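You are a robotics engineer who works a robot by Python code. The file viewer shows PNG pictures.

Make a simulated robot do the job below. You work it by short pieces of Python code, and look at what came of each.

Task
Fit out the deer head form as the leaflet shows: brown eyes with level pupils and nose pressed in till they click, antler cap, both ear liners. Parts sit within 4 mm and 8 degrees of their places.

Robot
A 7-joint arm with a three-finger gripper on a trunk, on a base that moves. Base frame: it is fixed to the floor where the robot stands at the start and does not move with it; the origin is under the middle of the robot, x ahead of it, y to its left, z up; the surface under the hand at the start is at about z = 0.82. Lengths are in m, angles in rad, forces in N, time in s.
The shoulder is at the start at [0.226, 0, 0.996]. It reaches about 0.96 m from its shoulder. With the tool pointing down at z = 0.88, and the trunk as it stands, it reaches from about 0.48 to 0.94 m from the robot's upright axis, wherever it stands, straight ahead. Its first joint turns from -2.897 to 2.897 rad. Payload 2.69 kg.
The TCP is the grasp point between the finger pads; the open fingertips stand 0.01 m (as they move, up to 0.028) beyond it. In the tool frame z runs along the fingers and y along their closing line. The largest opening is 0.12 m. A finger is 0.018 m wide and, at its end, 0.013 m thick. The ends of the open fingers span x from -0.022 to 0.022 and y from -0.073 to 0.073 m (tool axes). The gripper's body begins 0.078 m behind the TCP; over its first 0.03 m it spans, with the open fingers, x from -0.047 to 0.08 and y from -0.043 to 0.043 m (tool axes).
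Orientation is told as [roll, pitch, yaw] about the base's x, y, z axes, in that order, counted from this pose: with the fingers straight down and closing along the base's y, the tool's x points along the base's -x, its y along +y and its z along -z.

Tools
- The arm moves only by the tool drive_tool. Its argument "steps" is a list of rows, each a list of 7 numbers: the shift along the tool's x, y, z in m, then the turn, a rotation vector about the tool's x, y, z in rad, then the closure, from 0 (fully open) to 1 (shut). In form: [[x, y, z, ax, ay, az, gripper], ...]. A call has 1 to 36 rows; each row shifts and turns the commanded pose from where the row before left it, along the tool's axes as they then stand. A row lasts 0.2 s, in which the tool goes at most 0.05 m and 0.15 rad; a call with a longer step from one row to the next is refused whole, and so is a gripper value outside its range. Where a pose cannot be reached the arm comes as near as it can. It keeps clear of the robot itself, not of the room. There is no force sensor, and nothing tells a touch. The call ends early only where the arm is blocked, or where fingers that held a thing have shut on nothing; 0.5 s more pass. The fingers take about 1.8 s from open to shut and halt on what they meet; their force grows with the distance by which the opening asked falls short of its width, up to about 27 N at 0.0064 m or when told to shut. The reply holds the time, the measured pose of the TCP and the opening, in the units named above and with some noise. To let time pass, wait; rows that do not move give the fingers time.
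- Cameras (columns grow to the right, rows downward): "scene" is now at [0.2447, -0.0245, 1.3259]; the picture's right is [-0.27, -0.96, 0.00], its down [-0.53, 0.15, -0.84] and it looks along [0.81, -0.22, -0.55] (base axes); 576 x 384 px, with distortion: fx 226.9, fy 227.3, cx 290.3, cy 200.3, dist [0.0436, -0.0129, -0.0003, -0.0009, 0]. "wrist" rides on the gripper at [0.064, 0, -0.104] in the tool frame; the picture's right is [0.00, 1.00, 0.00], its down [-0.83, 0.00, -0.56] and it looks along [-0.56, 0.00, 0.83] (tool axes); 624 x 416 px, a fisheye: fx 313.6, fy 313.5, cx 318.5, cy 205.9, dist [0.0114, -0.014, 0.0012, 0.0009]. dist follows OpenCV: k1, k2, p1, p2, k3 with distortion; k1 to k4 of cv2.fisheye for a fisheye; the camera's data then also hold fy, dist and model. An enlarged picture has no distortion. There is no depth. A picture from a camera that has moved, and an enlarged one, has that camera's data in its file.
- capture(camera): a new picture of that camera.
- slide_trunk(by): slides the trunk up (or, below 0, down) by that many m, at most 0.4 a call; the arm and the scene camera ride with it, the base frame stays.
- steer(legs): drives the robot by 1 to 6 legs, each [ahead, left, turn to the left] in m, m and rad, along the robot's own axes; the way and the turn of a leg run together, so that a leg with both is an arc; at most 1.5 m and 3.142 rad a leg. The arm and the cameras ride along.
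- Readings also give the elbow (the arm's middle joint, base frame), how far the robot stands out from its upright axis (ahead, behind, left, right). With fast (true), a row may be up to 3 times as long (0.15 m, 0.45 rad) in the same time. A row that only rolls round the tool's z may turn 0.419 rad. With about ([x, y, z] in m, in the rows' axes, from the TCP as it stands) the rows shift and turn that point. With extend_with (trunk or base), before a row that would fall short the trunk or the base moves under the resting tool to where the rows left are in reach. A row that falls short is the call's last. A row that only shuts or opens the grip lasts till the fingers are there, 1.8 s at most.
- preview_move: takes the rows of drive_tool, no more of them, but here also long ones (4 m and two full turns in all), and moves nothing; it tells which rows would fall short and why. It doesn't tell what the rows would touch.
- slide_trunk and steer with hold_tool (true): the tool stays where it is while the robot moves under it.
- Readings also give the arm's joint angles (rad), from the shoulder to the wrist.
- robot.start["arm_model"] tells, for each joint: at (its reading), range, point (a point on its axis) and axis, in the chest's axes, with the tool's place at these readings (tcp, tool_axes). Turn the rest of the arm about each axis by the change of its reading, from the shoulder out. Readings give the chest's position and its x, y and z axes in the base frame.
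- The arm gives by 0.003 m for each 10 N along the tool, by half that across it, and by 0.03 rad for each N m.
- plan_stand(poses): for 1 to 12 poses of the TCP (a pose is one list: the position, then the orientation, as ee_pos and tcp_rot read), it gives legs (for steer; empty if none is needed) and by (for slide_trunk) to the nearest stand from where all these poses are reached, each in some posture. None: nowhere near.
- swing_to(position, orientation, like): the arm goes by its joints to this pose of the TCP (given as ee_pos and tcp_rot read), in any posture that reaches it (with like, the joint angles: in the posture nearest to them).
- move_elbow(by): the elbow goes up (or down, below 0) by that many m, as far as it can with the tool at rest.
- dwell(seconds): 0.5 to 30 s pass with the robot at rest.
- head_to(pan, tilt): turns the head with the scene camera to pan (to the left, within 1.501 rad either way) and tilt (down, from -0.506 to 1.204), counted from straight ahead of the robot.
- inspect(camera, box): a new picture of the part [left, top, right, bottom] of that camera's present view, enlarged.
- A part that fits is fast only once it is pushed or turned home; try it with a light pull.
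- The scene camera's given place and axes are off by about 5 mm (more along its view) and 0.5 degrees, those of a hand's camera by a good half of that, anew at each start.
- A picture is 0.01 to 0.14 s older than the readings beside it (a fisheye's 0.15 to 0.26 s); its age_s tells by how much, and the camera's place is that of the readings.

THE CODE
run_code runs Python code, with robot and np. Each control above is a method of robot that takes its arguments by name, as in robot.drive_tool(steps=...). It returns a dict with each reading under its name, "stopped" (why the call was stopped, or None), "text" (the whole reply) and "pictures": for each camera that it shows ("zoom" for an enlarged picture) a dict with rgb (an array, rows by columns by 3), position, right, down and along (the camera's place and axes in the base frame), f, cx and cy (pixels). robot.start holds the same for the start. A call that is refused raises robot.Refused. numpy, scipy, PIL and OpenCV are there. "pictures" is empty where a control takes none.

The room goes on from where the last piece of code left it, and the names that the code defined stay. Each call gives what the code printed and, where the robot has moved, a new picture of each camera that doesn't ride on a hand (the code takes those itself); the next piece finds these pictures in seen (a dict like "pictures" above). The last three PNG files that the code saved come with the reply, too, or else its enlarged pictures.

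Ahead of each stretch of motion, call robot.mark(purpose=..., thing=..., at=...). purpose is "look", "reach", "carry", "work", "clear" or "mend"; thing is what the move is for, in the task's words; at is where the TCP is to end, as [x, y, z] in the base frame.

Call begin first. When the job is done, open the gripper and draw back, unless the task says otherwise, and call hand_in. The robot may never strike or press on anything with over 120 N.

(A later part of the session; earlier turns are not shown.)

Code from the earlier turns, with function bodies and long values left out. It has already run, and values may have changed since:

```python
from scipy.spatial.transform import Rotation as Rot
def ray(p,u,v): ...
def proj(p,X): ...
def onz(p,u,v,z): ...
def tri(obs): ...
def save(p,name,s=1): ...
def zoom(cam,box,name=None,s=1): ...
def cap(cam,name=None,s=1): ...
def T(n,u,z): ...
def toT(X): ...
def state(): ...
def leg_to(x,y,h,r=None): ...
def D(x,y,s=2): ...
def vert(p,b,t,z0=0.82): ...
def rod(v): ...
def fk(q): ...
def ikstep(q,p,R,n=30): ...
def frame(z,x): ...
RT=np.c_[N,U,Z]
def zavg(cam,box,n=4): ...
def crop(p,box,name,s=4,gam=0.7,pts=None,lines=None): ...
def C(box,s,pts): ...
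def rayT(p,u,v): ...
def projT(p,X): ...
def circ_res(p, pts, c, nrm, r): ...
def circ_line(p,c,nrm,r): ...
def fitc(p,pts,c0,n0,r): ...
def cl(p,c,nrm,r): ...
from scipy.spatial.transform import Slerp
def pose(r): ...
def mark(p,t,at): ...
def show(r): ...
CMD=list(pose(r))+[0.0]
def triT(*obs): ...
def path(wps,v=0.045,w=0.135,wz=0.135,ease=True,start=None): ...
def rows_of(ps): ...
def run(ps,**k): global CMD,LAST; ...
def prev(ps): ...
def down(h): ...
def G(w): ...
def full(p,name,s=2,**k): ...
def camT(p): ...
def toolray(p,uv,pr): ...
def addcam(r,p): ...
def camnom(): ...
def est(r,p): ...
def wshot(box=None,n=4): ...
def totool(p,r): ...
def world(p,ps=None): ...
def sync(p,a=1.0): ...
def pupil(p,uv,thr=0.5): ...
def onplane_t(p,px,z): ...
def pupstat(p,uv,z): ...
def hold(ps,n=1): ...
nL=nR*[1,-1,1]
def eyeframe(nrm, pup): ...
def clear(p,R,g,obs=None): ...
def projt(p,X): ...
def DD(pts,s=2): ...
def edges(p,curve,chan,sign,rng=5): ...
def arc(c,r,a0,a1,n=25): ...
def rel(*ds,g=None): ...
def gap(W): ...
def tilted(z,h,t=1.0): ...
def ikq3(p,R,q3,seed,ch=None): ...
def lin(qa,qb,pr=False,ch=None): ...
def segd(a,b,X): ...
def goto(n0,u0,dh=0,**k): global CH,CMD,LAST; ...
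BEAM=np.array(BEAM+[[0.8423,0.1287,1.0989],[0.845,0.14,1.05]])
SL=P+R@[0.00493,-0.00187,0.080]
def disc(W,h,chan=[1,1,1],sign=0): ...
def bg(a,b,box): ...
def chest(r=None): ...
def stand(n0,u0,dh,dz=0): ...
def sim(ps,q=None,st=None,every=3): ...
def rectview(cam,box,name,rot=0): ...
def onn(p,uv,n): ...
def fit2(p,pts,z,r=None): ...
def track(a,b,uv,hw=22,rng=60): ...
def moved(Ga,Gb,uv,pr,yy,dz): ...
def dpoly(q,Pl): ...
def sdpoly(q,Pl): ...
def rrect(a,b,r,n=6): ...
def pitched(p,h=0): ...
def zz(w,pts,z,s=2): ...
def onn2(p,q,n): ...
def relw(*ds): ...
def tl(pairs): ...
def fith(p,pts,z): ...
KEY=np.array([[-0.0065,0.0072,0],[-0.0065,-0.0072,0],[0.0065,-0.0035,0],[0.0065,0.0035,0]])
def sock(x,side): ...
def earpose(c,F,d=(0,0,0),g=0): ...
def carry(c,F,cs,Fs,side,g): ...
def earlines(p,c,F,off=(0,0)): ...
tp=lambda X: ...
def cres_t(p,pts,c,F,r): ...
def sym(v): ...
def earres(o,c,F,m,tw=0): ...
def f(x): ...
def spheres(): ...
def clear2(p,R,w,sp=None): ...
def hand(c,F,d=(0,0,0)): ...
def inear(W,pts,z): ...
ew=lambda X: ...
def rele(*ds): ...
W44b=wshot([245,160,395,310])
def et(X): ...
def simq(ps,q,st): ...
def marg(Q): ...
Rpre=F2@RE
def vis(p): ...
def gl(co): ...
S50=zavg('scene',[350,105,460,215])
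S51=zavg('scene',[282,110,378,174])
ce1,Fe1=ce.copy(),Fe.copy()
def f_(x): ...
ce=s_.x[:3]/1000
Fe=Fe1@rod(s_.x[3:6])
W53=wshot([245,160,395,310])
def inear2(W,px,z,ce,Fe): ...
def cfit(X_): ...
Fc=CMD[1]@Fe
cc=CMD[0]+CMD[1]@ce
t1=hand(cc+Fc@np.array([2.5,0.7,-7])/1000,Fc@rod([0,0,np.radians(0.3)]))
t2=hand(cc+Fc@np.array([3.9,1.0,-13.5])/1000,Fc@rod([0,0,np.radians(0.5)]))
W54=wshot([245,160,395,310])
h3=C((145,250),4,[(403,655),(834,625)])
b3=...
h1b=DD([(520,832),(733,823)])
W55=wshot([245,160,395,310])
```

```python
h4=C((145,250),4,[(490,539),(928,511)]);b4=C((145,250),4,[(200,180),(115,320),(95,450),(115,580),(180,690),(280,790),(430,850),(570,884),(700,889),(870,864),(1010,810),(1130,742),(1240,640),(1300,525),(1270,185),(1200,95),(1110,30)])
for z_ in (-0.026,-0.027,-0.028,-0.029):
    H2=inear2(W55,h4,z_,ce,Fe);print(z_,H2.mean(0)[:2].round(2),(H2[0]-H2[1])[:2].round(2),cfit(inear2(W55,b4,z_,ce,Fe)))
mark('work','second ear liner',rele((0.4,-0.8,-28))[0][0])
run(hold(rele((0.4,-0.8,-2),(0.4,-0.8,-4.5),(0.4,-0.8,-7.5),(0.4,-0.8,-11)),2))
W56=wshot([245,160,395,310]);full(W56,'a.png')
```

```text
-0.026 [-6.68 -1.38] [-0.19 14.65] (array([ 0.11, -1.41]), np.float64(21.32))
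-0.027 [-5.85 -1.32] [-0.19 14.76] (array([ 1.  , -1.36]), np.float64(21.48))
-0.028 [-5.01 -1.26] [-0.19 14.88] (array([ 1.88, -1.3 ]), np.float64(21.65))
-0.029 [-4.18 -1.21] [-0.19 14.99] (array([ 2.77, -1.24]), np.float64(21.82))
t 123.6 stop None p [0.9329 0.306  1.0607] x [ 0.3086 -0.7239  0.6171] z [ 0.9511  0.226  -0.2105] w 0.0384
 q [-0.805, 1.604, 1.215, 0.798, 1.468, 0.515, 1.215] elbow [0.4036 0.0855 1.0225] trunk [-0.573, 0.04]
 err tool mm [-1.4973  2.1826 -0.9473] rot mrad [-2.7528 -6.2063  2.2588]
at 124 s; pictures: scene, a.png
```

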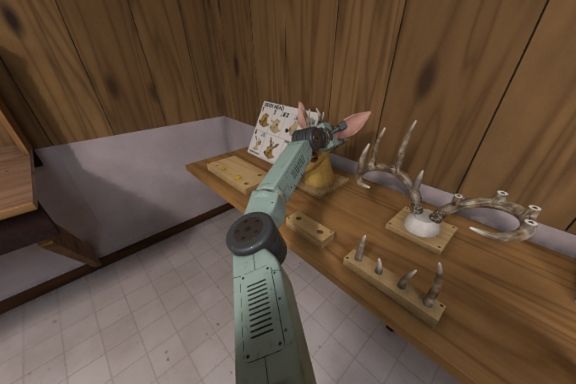

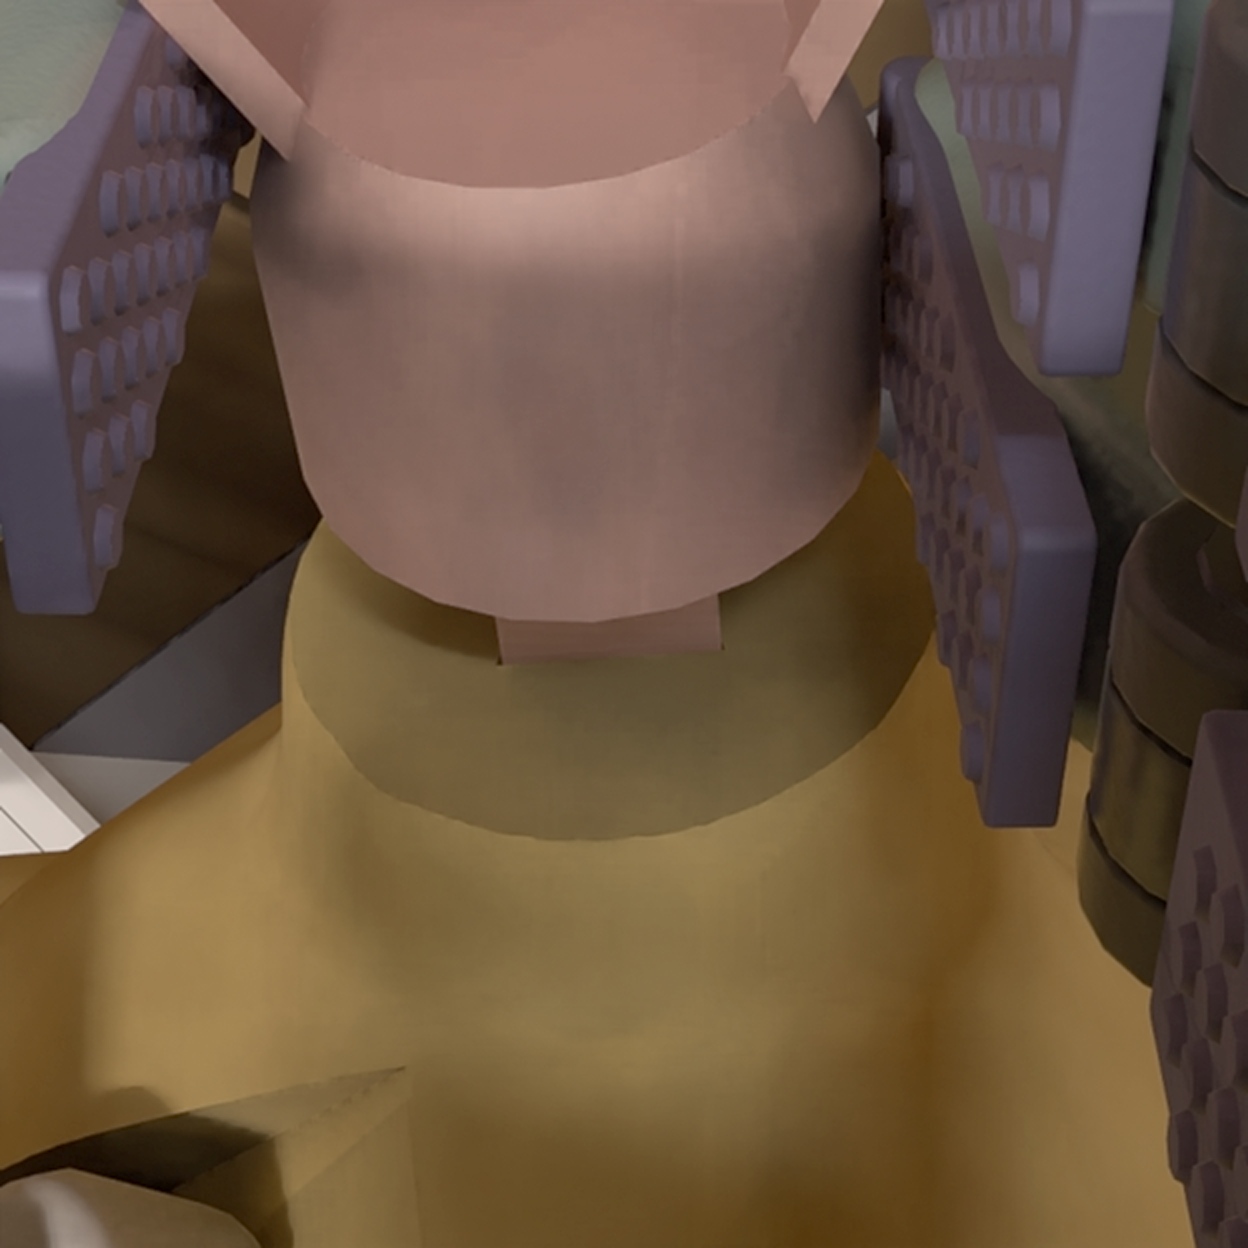

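```python
zs_=np.linspace(-0.02,-0.01,41);xs_=[inear(W56,[(498,666),(725,650)],z_).mean(0)[0] for z_ in zs_]
gap=-1000*np.interp(-0.0062,xs_[::-1],zs_[::-1]);print(gap)
gp=0.5*(gap+15.3)
run(hold(rele((0,0,-4),(0,0,-8),(0,0,-12),(0,0,-gp),(0,0,-gp-2.5),(0,0,-gp-4.5),(0,0,-gp-4.5),(0,0,-gp-2)),2))
W57=wshot([245,160,395,310]);full(W57,'a.png')
```

```text
16.077879196309443
t 125.7 stop None p [0.9309 0.3149 1.053 ] x [ 0.3004 -0.7226  0.6226] z [ 0.9538  0.22   -0.2048] w 0.0384
 q [-0.796, 1.58, 1.18, 0.759, 1.428, 0.524, 1.302] elbow [0.4046 0.0862 1.0128] trunk [-0.573, 0.04]
 err tool mm [ 4.154   0.74   -1.6065] rot mrad [-2.3258  2.4507 -2.6334]
at 126 s; pictures: scene, a.png
```

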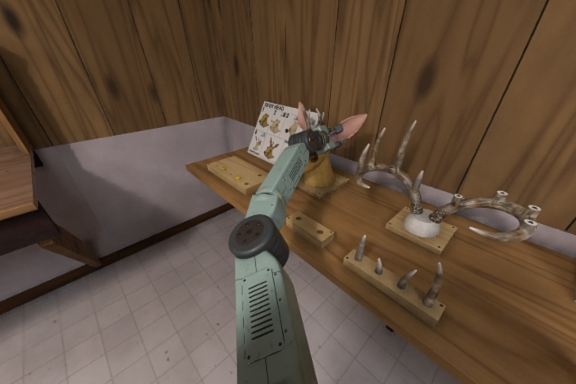

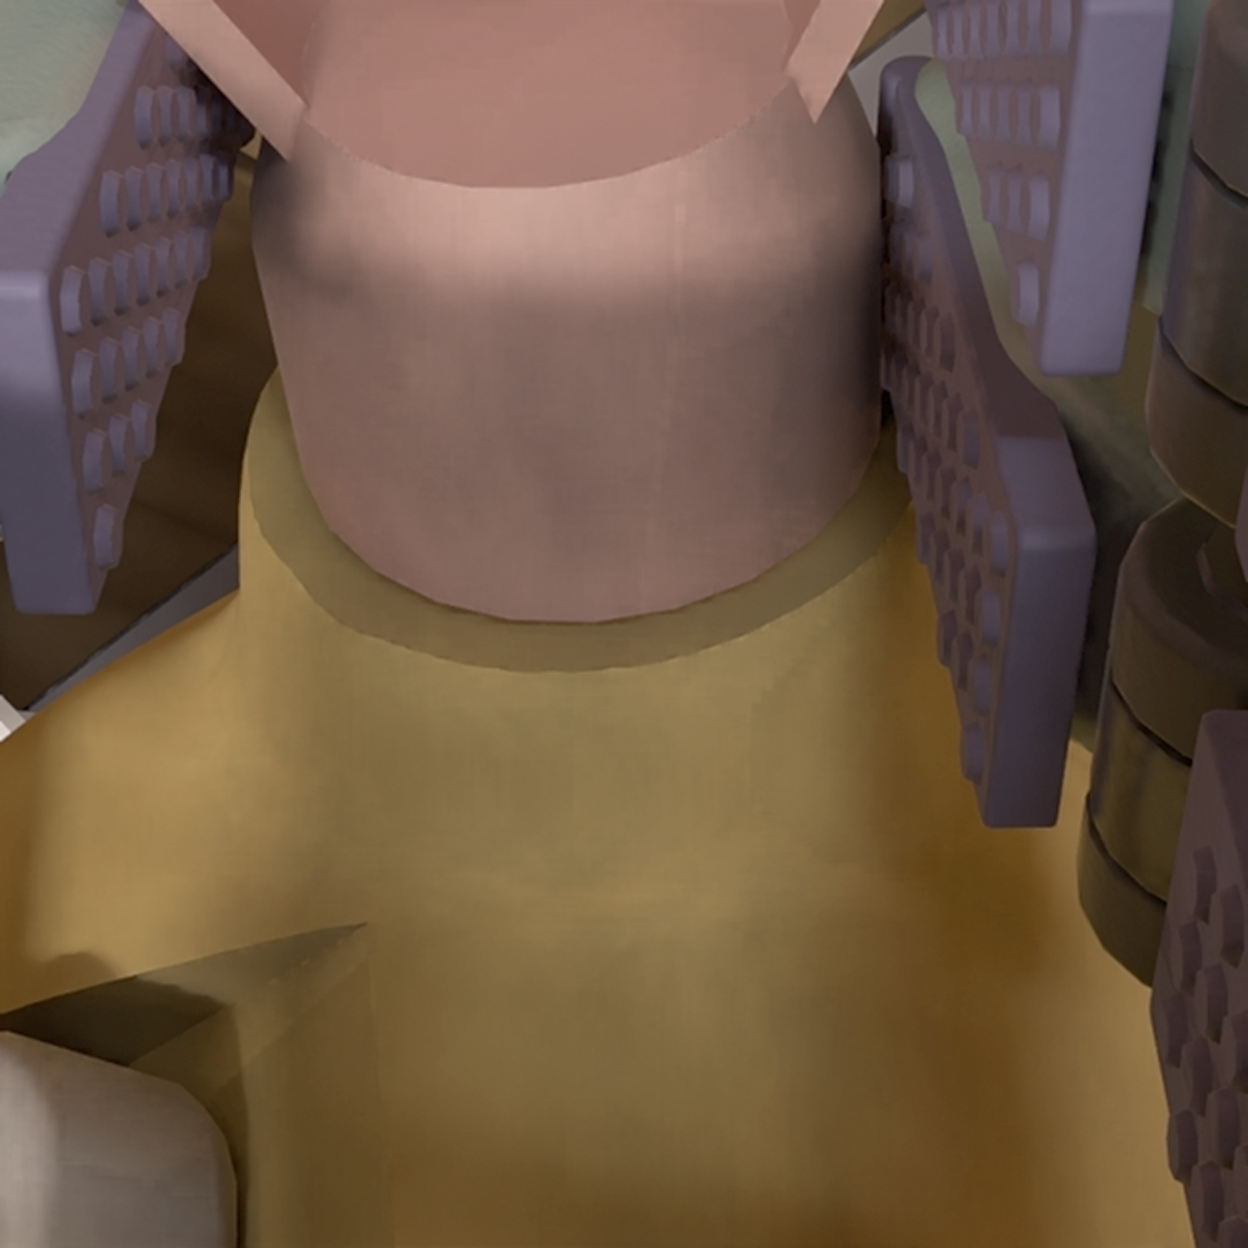

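```python
run(hold(rele((0,0,2.5),(0,0,4.3)),2))
W58=wshot([245,160,395,310]);full(W58,'a.png')
```

```text
t 127.0 stop None p [0.9313 0.3148 1.0532] x [ 0.3078 -0.7202  0.6218] z [ 0.9514  0.2244 -0.211 ] w 0.0384
 q [-0.796, 1.587, 1.19, 0.761, 1.438, 0.524, 1.279] elbow [0.4051 0.0869 1.0129] trunk [-0.573, 0.04]
 err tool mm [ 0.193   0.9752 -0.6887] rot mrad [-4.1157 -5.3616 -3.7372]
at 127 s; pictures: scene, a.png
```

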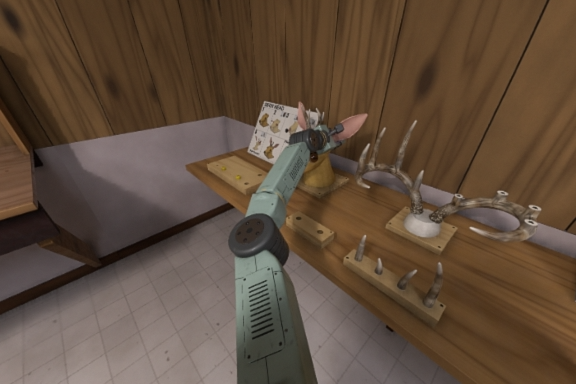

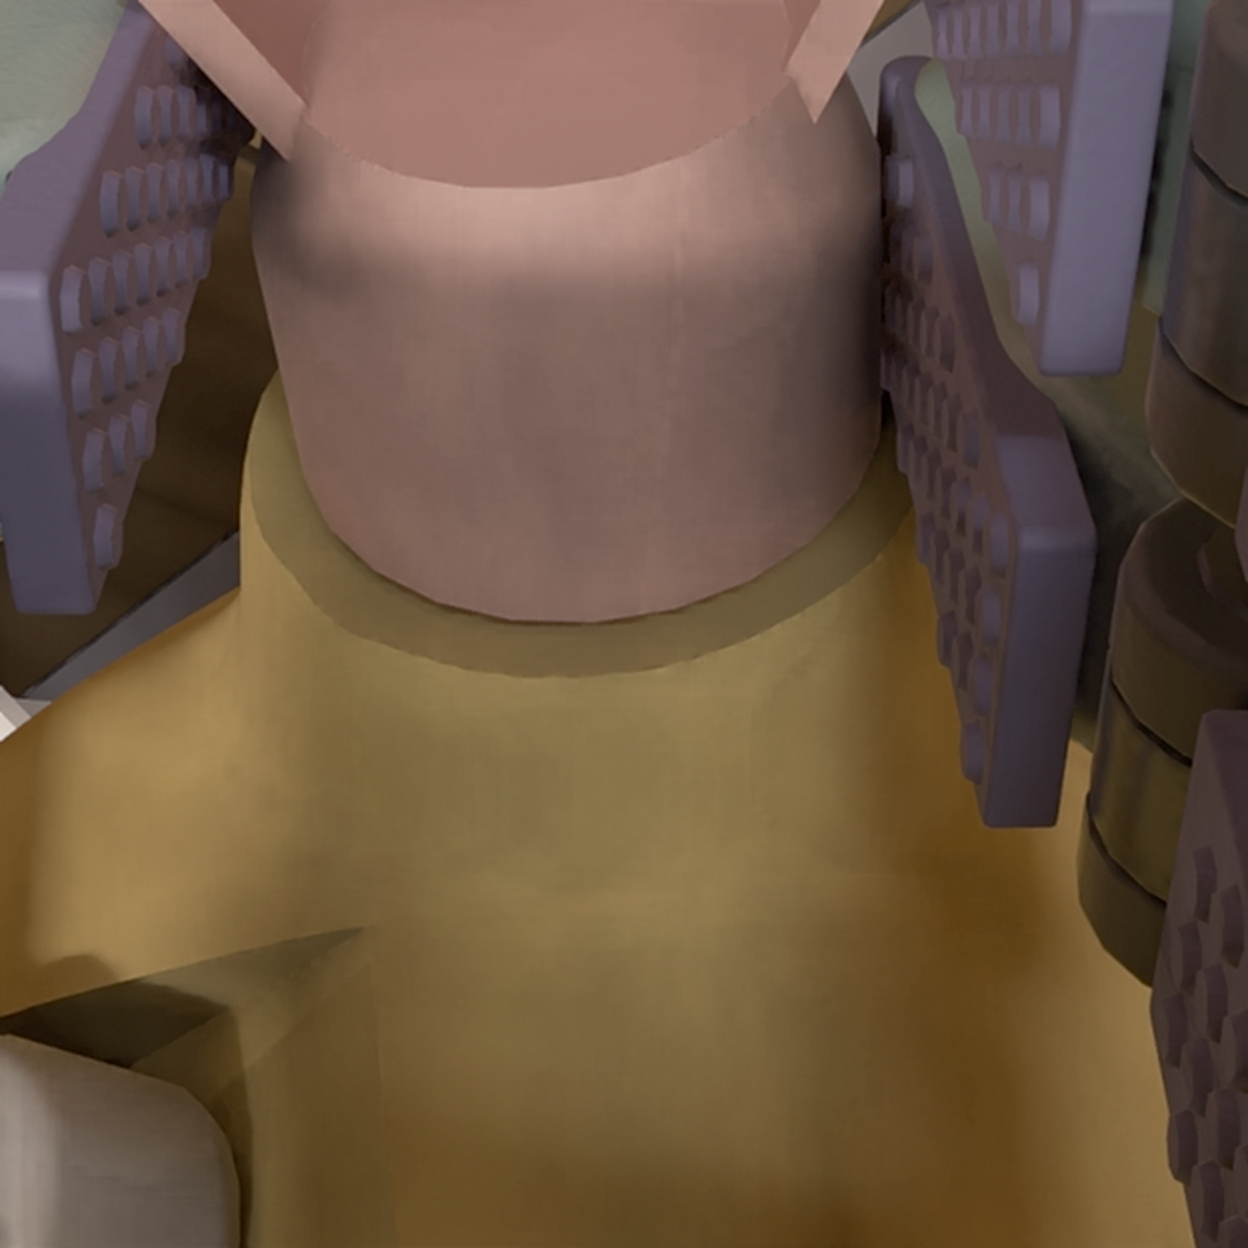

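```python
run(rele((0,0,-2.5),(0,0,-1.5)))
mark('clear','second ear liner',CMD[0]-CMD[1][:,2]*0.06)
run(hold([[CMD[0],CMD[1],G(0.052)]],1))
W=wshot([170,0,466,316]);full(W,'a.png')
pa,Ra,ga=CMD
aa=[[pa-Ra[:,2]*0.006,Ra,ga]]+path([(pa-Ra[:,2]*0.03,Ra,ga),(pa-Ra[:,2]*0.07,Ra,ga)],v=0.02,ease=False)
sl=Slerp([0,1],Rot.from_matrix([Ra,Rpre]))
bb=path([(pa-Ra[:,2]*0.12,Ra,G(0.06)),(np.array([0.72,0.23,1.08]),sl(0.3).as_matrix(),G(0.08)),(np.array([0.63,0.17,1.05]),sl(0.6).as_matrix(),G(0.10))],start=aa[-1],v=0.04)
ps=aa+bb;prev(ps);sim(ps)
for p_,R_,g_ in ps: print(np.round(p_,3),np.round(1000*clear2(p_,R_,(1-g_)*0.12).min()),np.round(1000*clear(p_,R_,g_,BEAM).min()))
```

```text
t 127.7 stop None p [0.9311 0.3148 1.053 ] x [ 0.3008 -0.7218  0.6233] z [ 0.9536  0.2214 -0.2039] w 0.0384
 q [-0.801, 1.581, 1.189, 0.77, 1.438, 0.515, 1.283] elbow [0.4056 0.0863 1.011 ] trunk [-0.573, 0.04]
 err tool mm [ 1.5179  1.0337 -1.0646] rot mrad [-0.7049  1.9533 -3.8044]
t 128.6 stop None p [0.9303 0.3173 1.0516] x [ 0.3066 -0.7254  0.6163] z [ 0.9518  0.2266 -0.2069] w 0.0524
 q [-0.798, 1.583, 1.189, 0.764, 1.438, 0.518, 1.29] elbow [0.4056 0.0863 1.011 ] trunk [-0.573, 0.04]
 err tool mm [-1.4298  0.4596 -1.0302] rot mrad [ 0.39   -4.1885  3.8561]
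13 every row is in reach
0 [0.926 0.315 1.054] [-0.81  1.58  1.2   0.8   1.44  0.52  1.26] 0.0 elb [0.397 0.089 1.013]
3 [0.882 0.305 1.063] [-0.99  1.6   1.27  1.07  1.53  0.49  1.05] 0.0 elb [0.337 0.114 1.016]
6 [0.809 0.287 1.078] [-1.23  1.62  1.29  1.39  1.62  0.48  0.81] 0.0 elb [0.253 0.128 1.025]
9 [0.708 0.223 1.079] [-1.55  1.6   1.27  1.87  1.95  0.51  0.1 ] 0.0001 elb [0.141 0.118 1.016]
12 [0.63 0.17 1.05] [-1.75  1.41  1.22  2.2   2.12  0.64 -0.23] 0.0 elb [0.072 0.091 0.951]
[0.926 0.315 1.054] 13.0 89.0
[0.915 0.313 1.056] 13.0 89.0
[0.898 0.309 1.06 ] 13.0 89.0
[0.882 0.305 1.063] 13.0 89.0
[0.865 0.301 1.067] 14.0 92.0
[0.846 0.298 1.072] 23.0 100.0
[0.809 0.287 1.078] 41.0 99.0
[0.774 0.268 1.079] 71.0 85.0
[0.741 0.245 1.08 ] 109.0 77.0
[0.708 0.223 1.079] 137.0 89.0
[0.676 0.201 1.071] 153.0 101.0
[0.645 0.18  1.058] 164.0 98.0
[0.63 0.17 1.05] 168.0 100.0
at 129 s; pictures: scene, a.png
```

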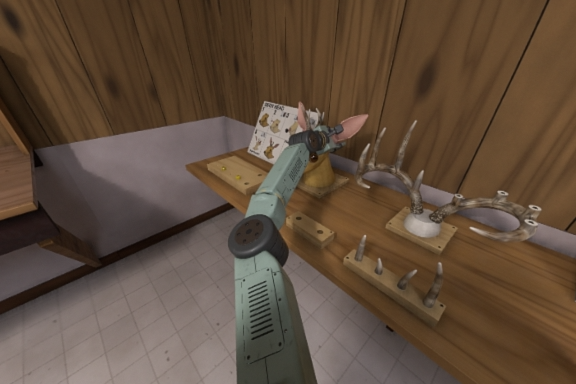

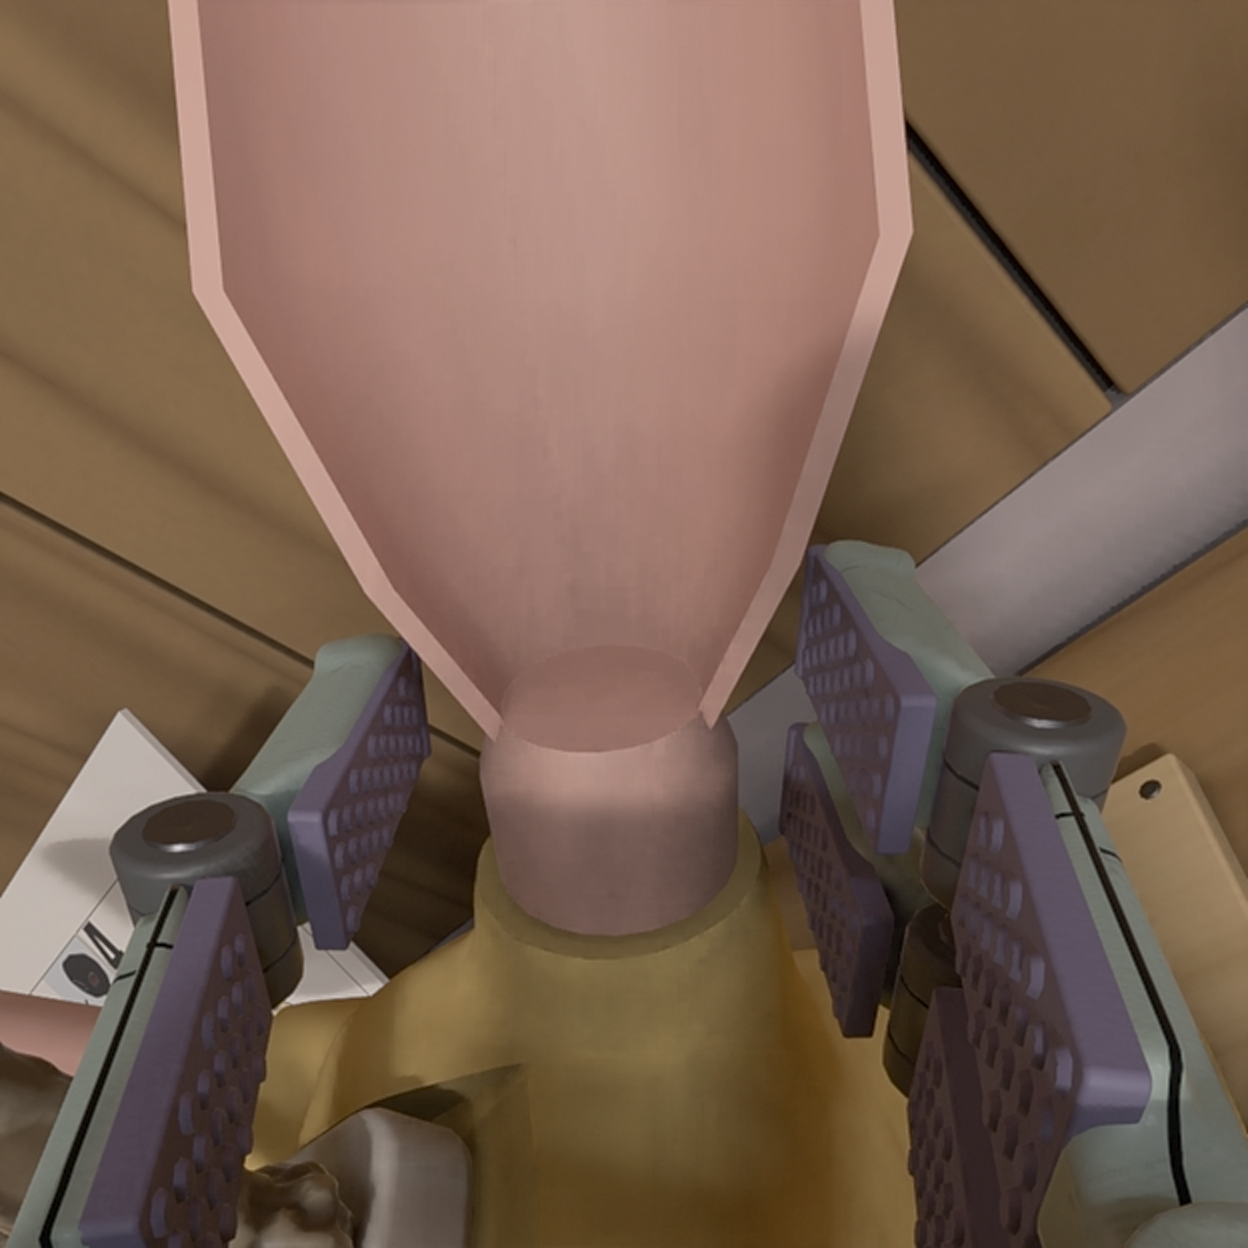

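```python
bb=path([(pa-Ra[:,2]*0.12,Ra,G(0.06)),(np.array([0.72,0.23,1.07]),sl(0.3).as_matrix(),G(0.09)),(np.array([0.635,0.155,1.01]),sl(0.7).as_matrix(),0.0)],start=aa[-1],v=0.04)
ps=hold(aa+bb,1);prev(ps)
print(min(clear2(p_,R_,(1-g_)*0.12).min() for p_,R_,g_ in ps),min(clear(p_,R_,g_,BEAM).min() for p_,R_,g_ in ps))
mark('clear','second ear liner',ps[-1][0]);run(ps)
Sf=zavg('scene',[255,95,390,190]);full(Sf,'a.png')
Wz=zavg('wrist',[90,0,350,220]);full(Wz,'b.png')
Sg=zavg('scene',[180,100,560,340]);full(Sg,'c.png')
```

```text
15 every row is in reach
0.01330681975069117 0.07318428408904583
t 131.8 stop None p [0.6362 0.1563 1.0092] x [ 0.2155 -0.2089  0.9539] z [ 0.9415  0.3036 -0.1462] w 0.1197
 q [-1.73, 1.229, 1.246, 2.271, 2.281, 0.73, -0.302] elbow [0.0878 0.0851 0.8849] trunk [-0.573, 0.04]
 err tool mm [-0.7657 -0.6784  1.6605] rot mrad [4.2904 0.2899 2.2431]
at 132 s; pictures: scene, a.png, b.png, c.png
```

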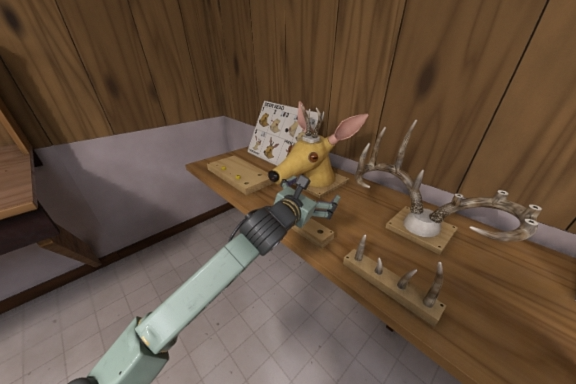

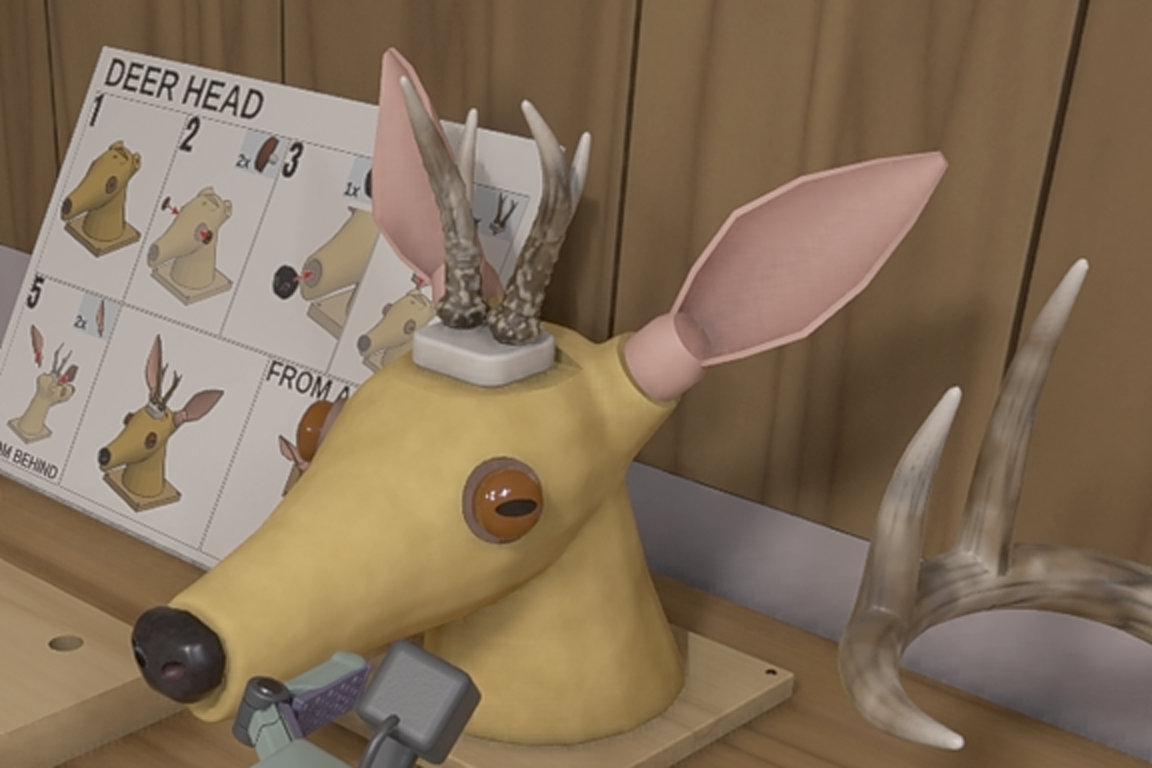

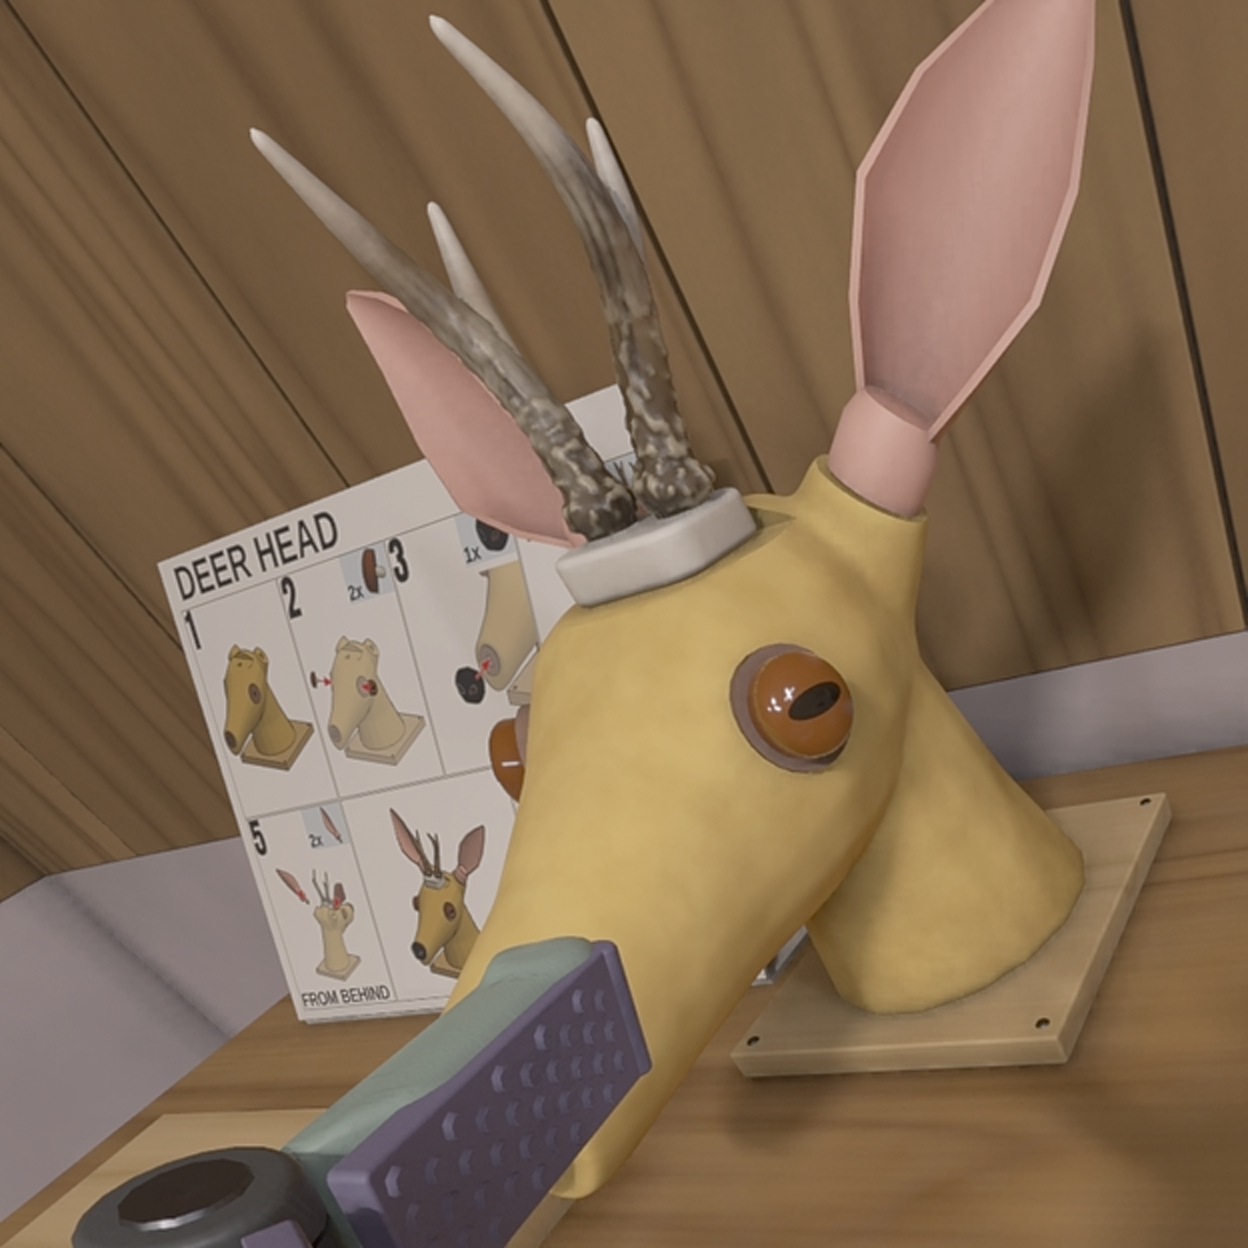

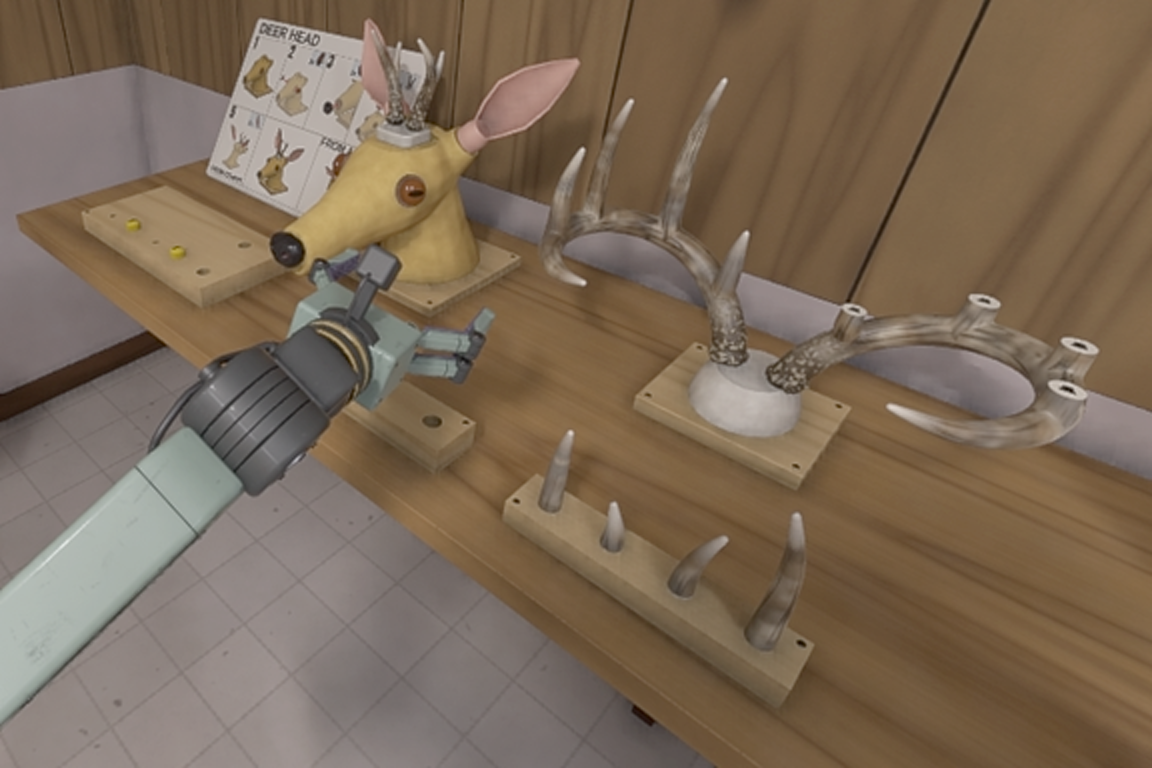

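```python
def ray_(p,uv):
    x,y=D(*uv);return RT.T@(np.array(p['along'])+np.array(p['right'])*(x-p['cx'])/p['f']+np.array(p['down'])*(y-p['cy'])/p['f'])
N_=[]
for p,a,b in [(Wz,(790,714),(841,687)),(Sf,(494,510),(537,505)),(S51,(367,580),(430,573)),(S50,(681,630),(722,620))]:
    n_=np.cross(ray_(p,a),ray_(p,b));N_.append(n_/np.linalg.norm(n_))
d_=np.linalg.svd(np.array(N_))[2][-1];print(d_,np.degrees(np.arcsin(d_[2])))
Z=zavg('wrist',[222,100,292,160]);full(Z,'a.png')
```

```text
[ 0.9537 -0.2889 -0.0839] -4.810466512513932
at 132 s; pictures: a.png
```

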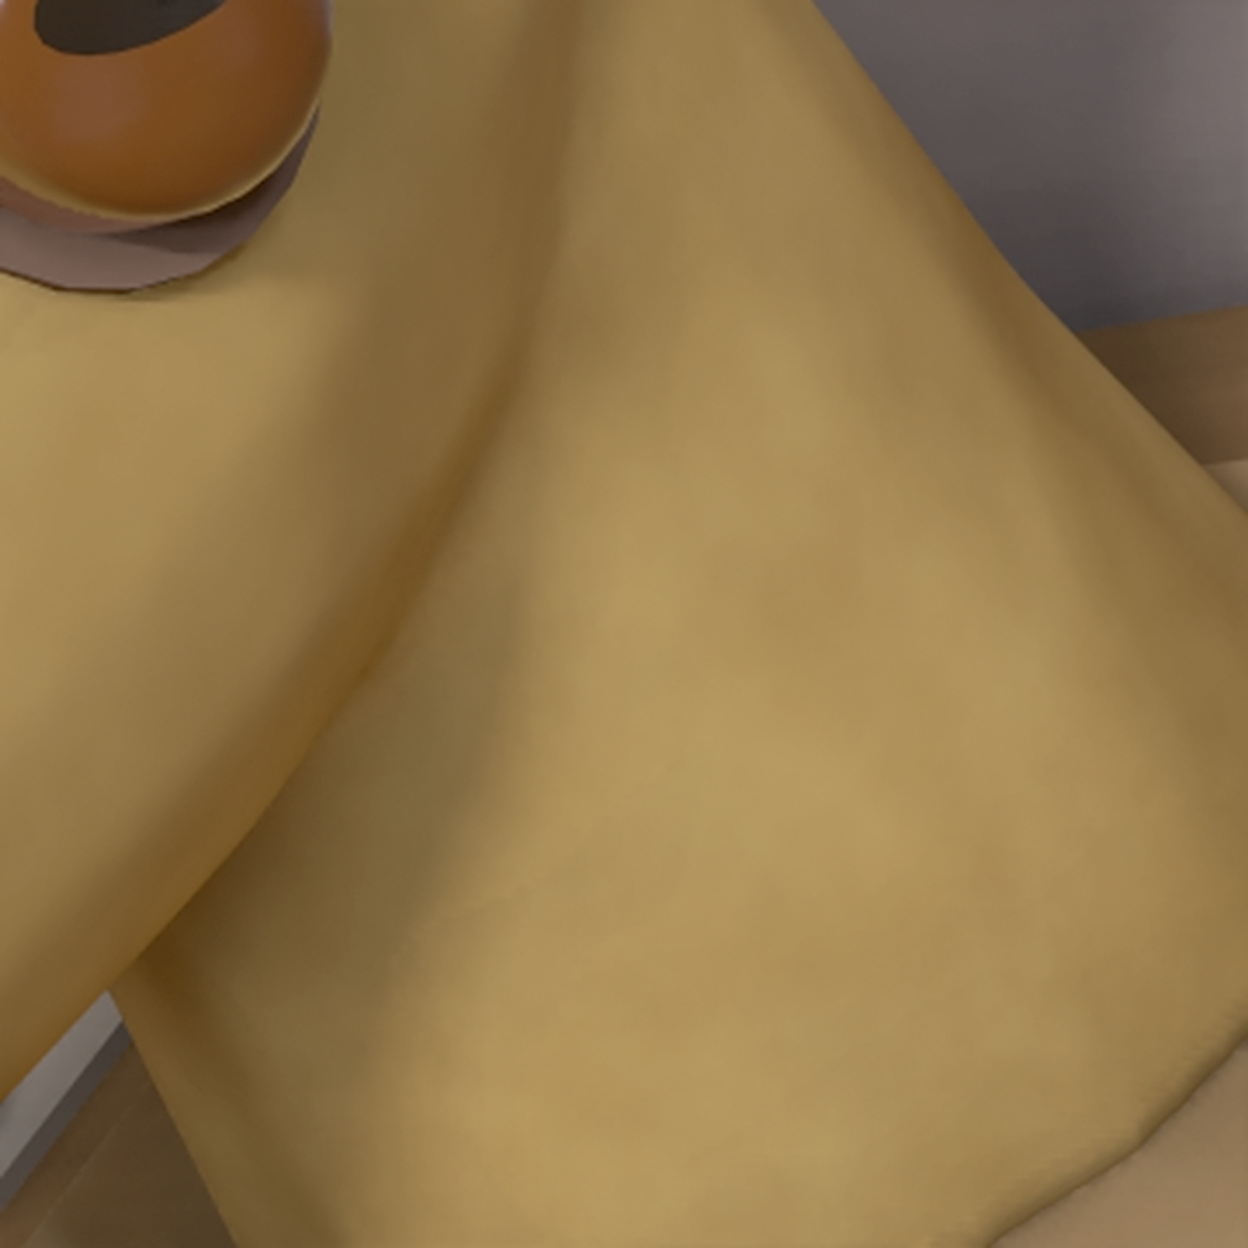

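```python
Z=zavg('wrist',[205,72,255,122]);full(Z,'a.png')
Z2=zavg('scene',[299,147,329,167]);full(Z2,'b.png')
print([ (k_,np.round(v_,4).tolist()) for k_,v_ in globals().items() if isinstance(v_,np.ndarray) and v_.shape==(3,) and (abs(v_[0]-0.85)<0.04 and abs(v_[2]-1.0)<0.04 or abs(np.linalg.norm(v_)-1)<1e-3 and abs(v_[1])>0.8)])
```

```text
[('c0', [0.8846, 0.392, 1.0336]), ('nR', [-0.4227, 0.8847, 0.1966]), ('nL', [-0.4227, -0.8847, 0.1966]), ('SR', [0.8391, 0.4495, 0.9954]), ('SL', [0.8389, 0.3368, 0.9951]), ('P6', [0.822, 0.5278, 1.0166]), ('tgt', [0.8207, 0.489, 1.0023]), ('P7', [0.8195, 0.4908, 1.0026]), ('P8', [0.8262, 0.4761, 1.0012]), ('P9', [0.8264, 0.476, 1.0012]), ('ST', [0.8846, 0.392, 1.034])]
at 132 s; pictures: a.png, b.png
```

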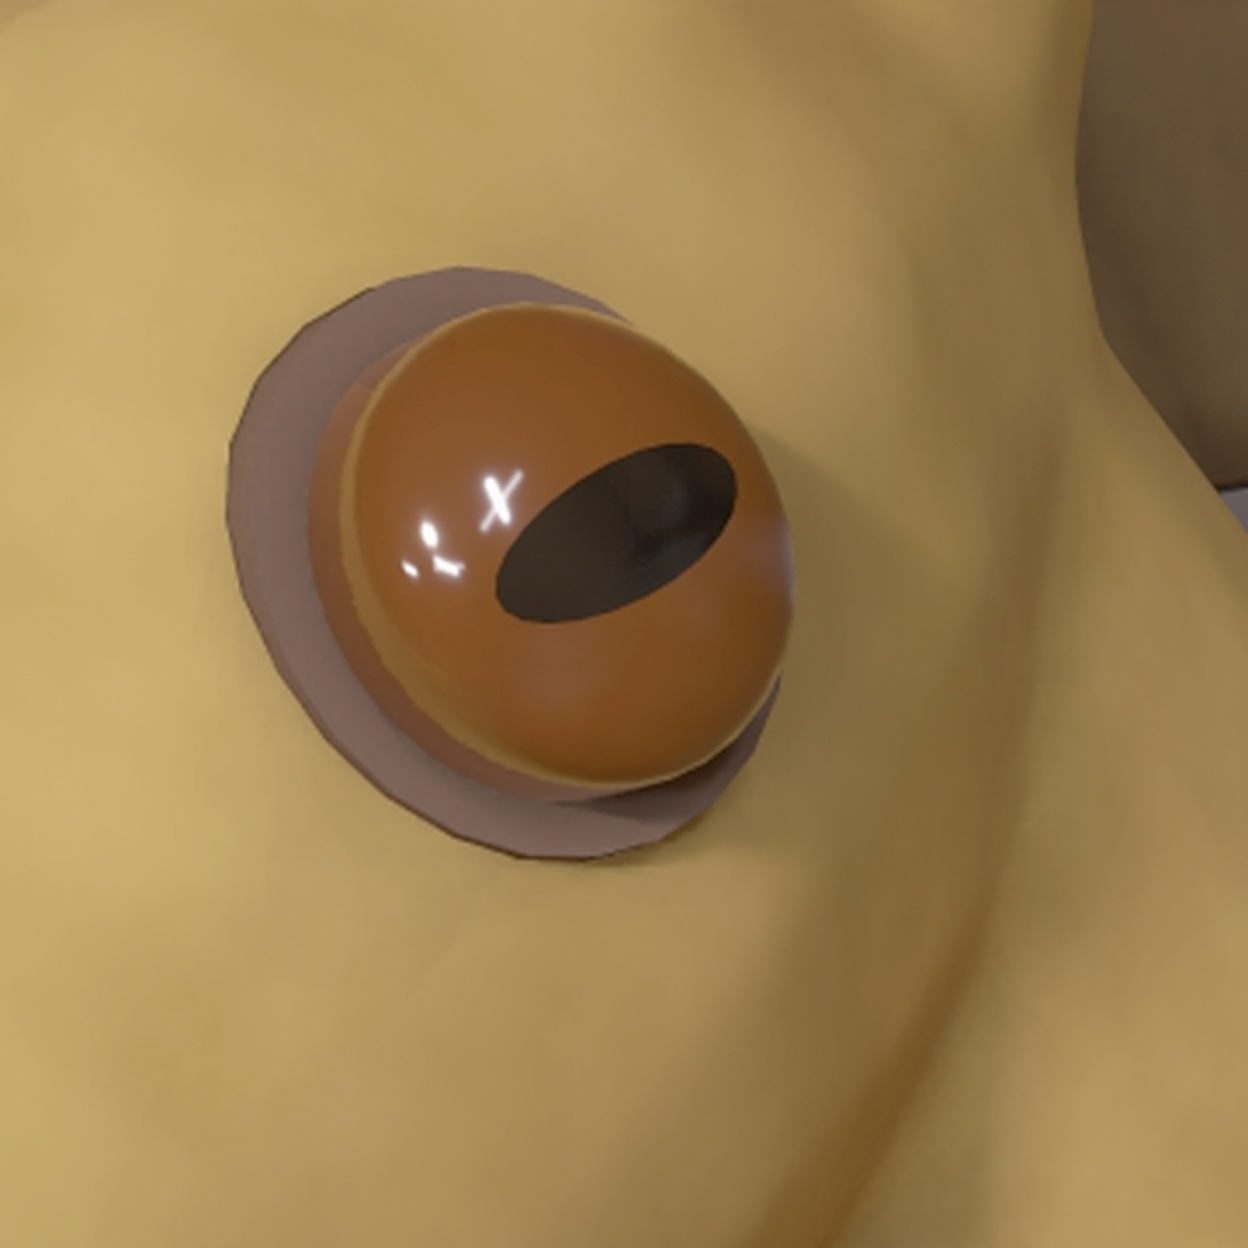

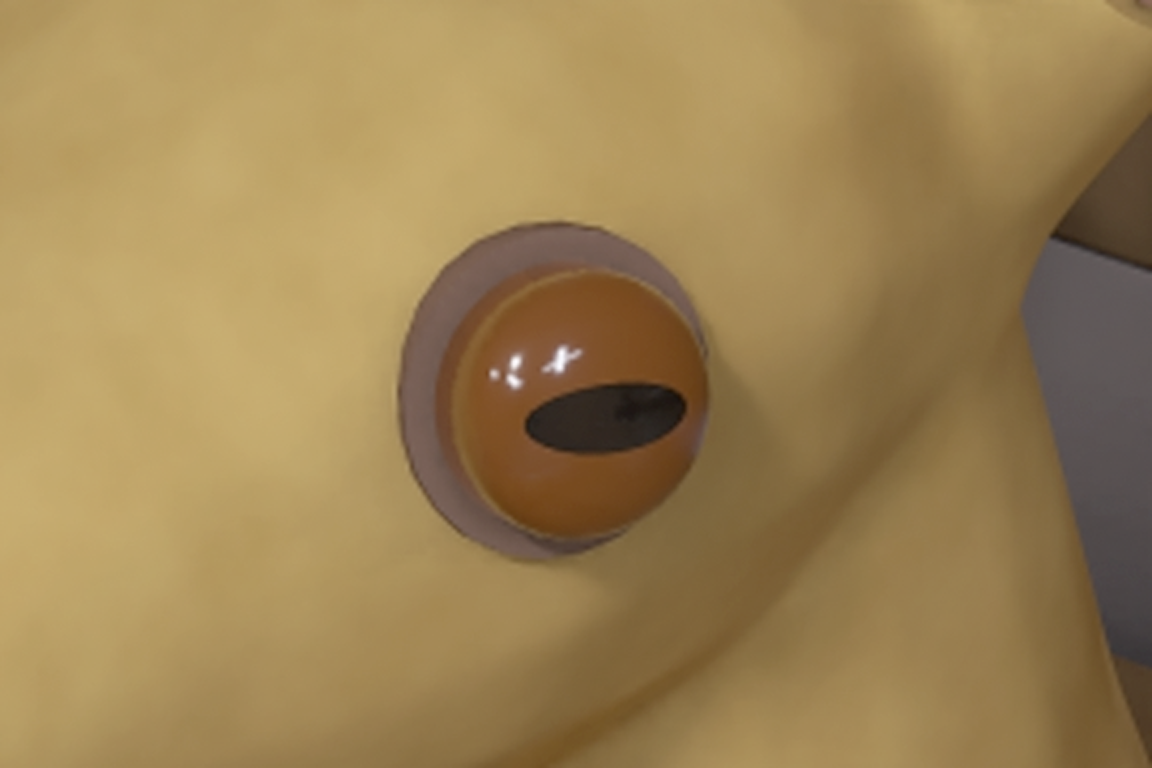

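```python
from scipy import ndimage as ndi
ex=np.cross([0,0,1],nL);ex/=np.linalg.norm(ex);ey=np.cross(nL,ex)
for p,seed in ((Z,(600,550)),(Z2,(590,420))):
    im=p['rgb'].astype(float);m_=(im[...,0]-im[...,2])<55
    lab,_=ndi.label(m_);m_=lab==lab[seed[1]//2,seed[0]//2];yy,xx=np.nonzero(m_)
    d_=(np.array(p['along'])+np.outer((xx-p['cx'])/p['f'],p['right'])+np.outer((yy-p['cy'])/p['f'],p['down']))@RT
    o_=toT(np.array(p['position']));X_=o_+d_*(((SL+0.012*nL-o_)@nL)/(d_@nL))[:,None]
    w_,v_=np.linalg.eigh(np.cov(np.c_[X_@ex,X_@ey].T));print(len(xx),4000*np.sqrt(w_),np.degrees(np.arctan(v_[1,1]/v_[0,1])))
```

```text
Traceback (most recent call last):
  File "code125", line 7, in <module>
    o_=toT(np.array(p['position']));X_=o_+d_*(((SL+0.012*nL-o_)@nL)/(d_@nL))[:,None]
  File "code4", line 5, in toT
    def toT(X): X=np.asarray(X); return np.stack([X@N,X@U,X@Z],-1)
                                                          ~^~
ValueError: matmul: Input operand 1 does not have enough dimensions (has 0, gufunc core with signature (n?,k),(k,m?)->(n?,m?) requires 1)
at 132 s; pictures: none, as the robot has not moved
```

```python
Zw=Z;Z=np.array([0,0,1.])
for p,seed in ((Zw,(600,550)),(Z2,(590,420))):
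    im=p['rgb'].astype(float);m_=(im[...,0]-im[...,2])<55
    lab,_=ndi.label(m_);m_=lab==lab[seed[1]//2,seed[0]//2];yy,xx=np.nonzero(m_)
    d_=(np.array(p['along'])+np.outer((xx-p['cx'])/p['f'],p['right'])+np.outer((yy-p['cy'])/p['f'],p['down']))@RT
    o_=toT(np.array(p['position']));X_=o_+d_*(((SL+0.012*nL-o_)@nL)/(d_@nL))[:,None]
    w_,v_=np.linalg.eigh(np.cov(np.c_[X_@ex,X_@ey].T));print(len(xx),4000*np.sqrt(w_),np.degrees(np.arctan(v_[1,1]/v_[0,1])))
```

```text
7342 [ 8.6981 21.3951] -0.4986496589743704
9941 [43.9106 47.8486] -44.63912797954134
at 132 s; pictures: none, as the robot has not moved
```

Request:
hand_in()

```text
Handed in.
```

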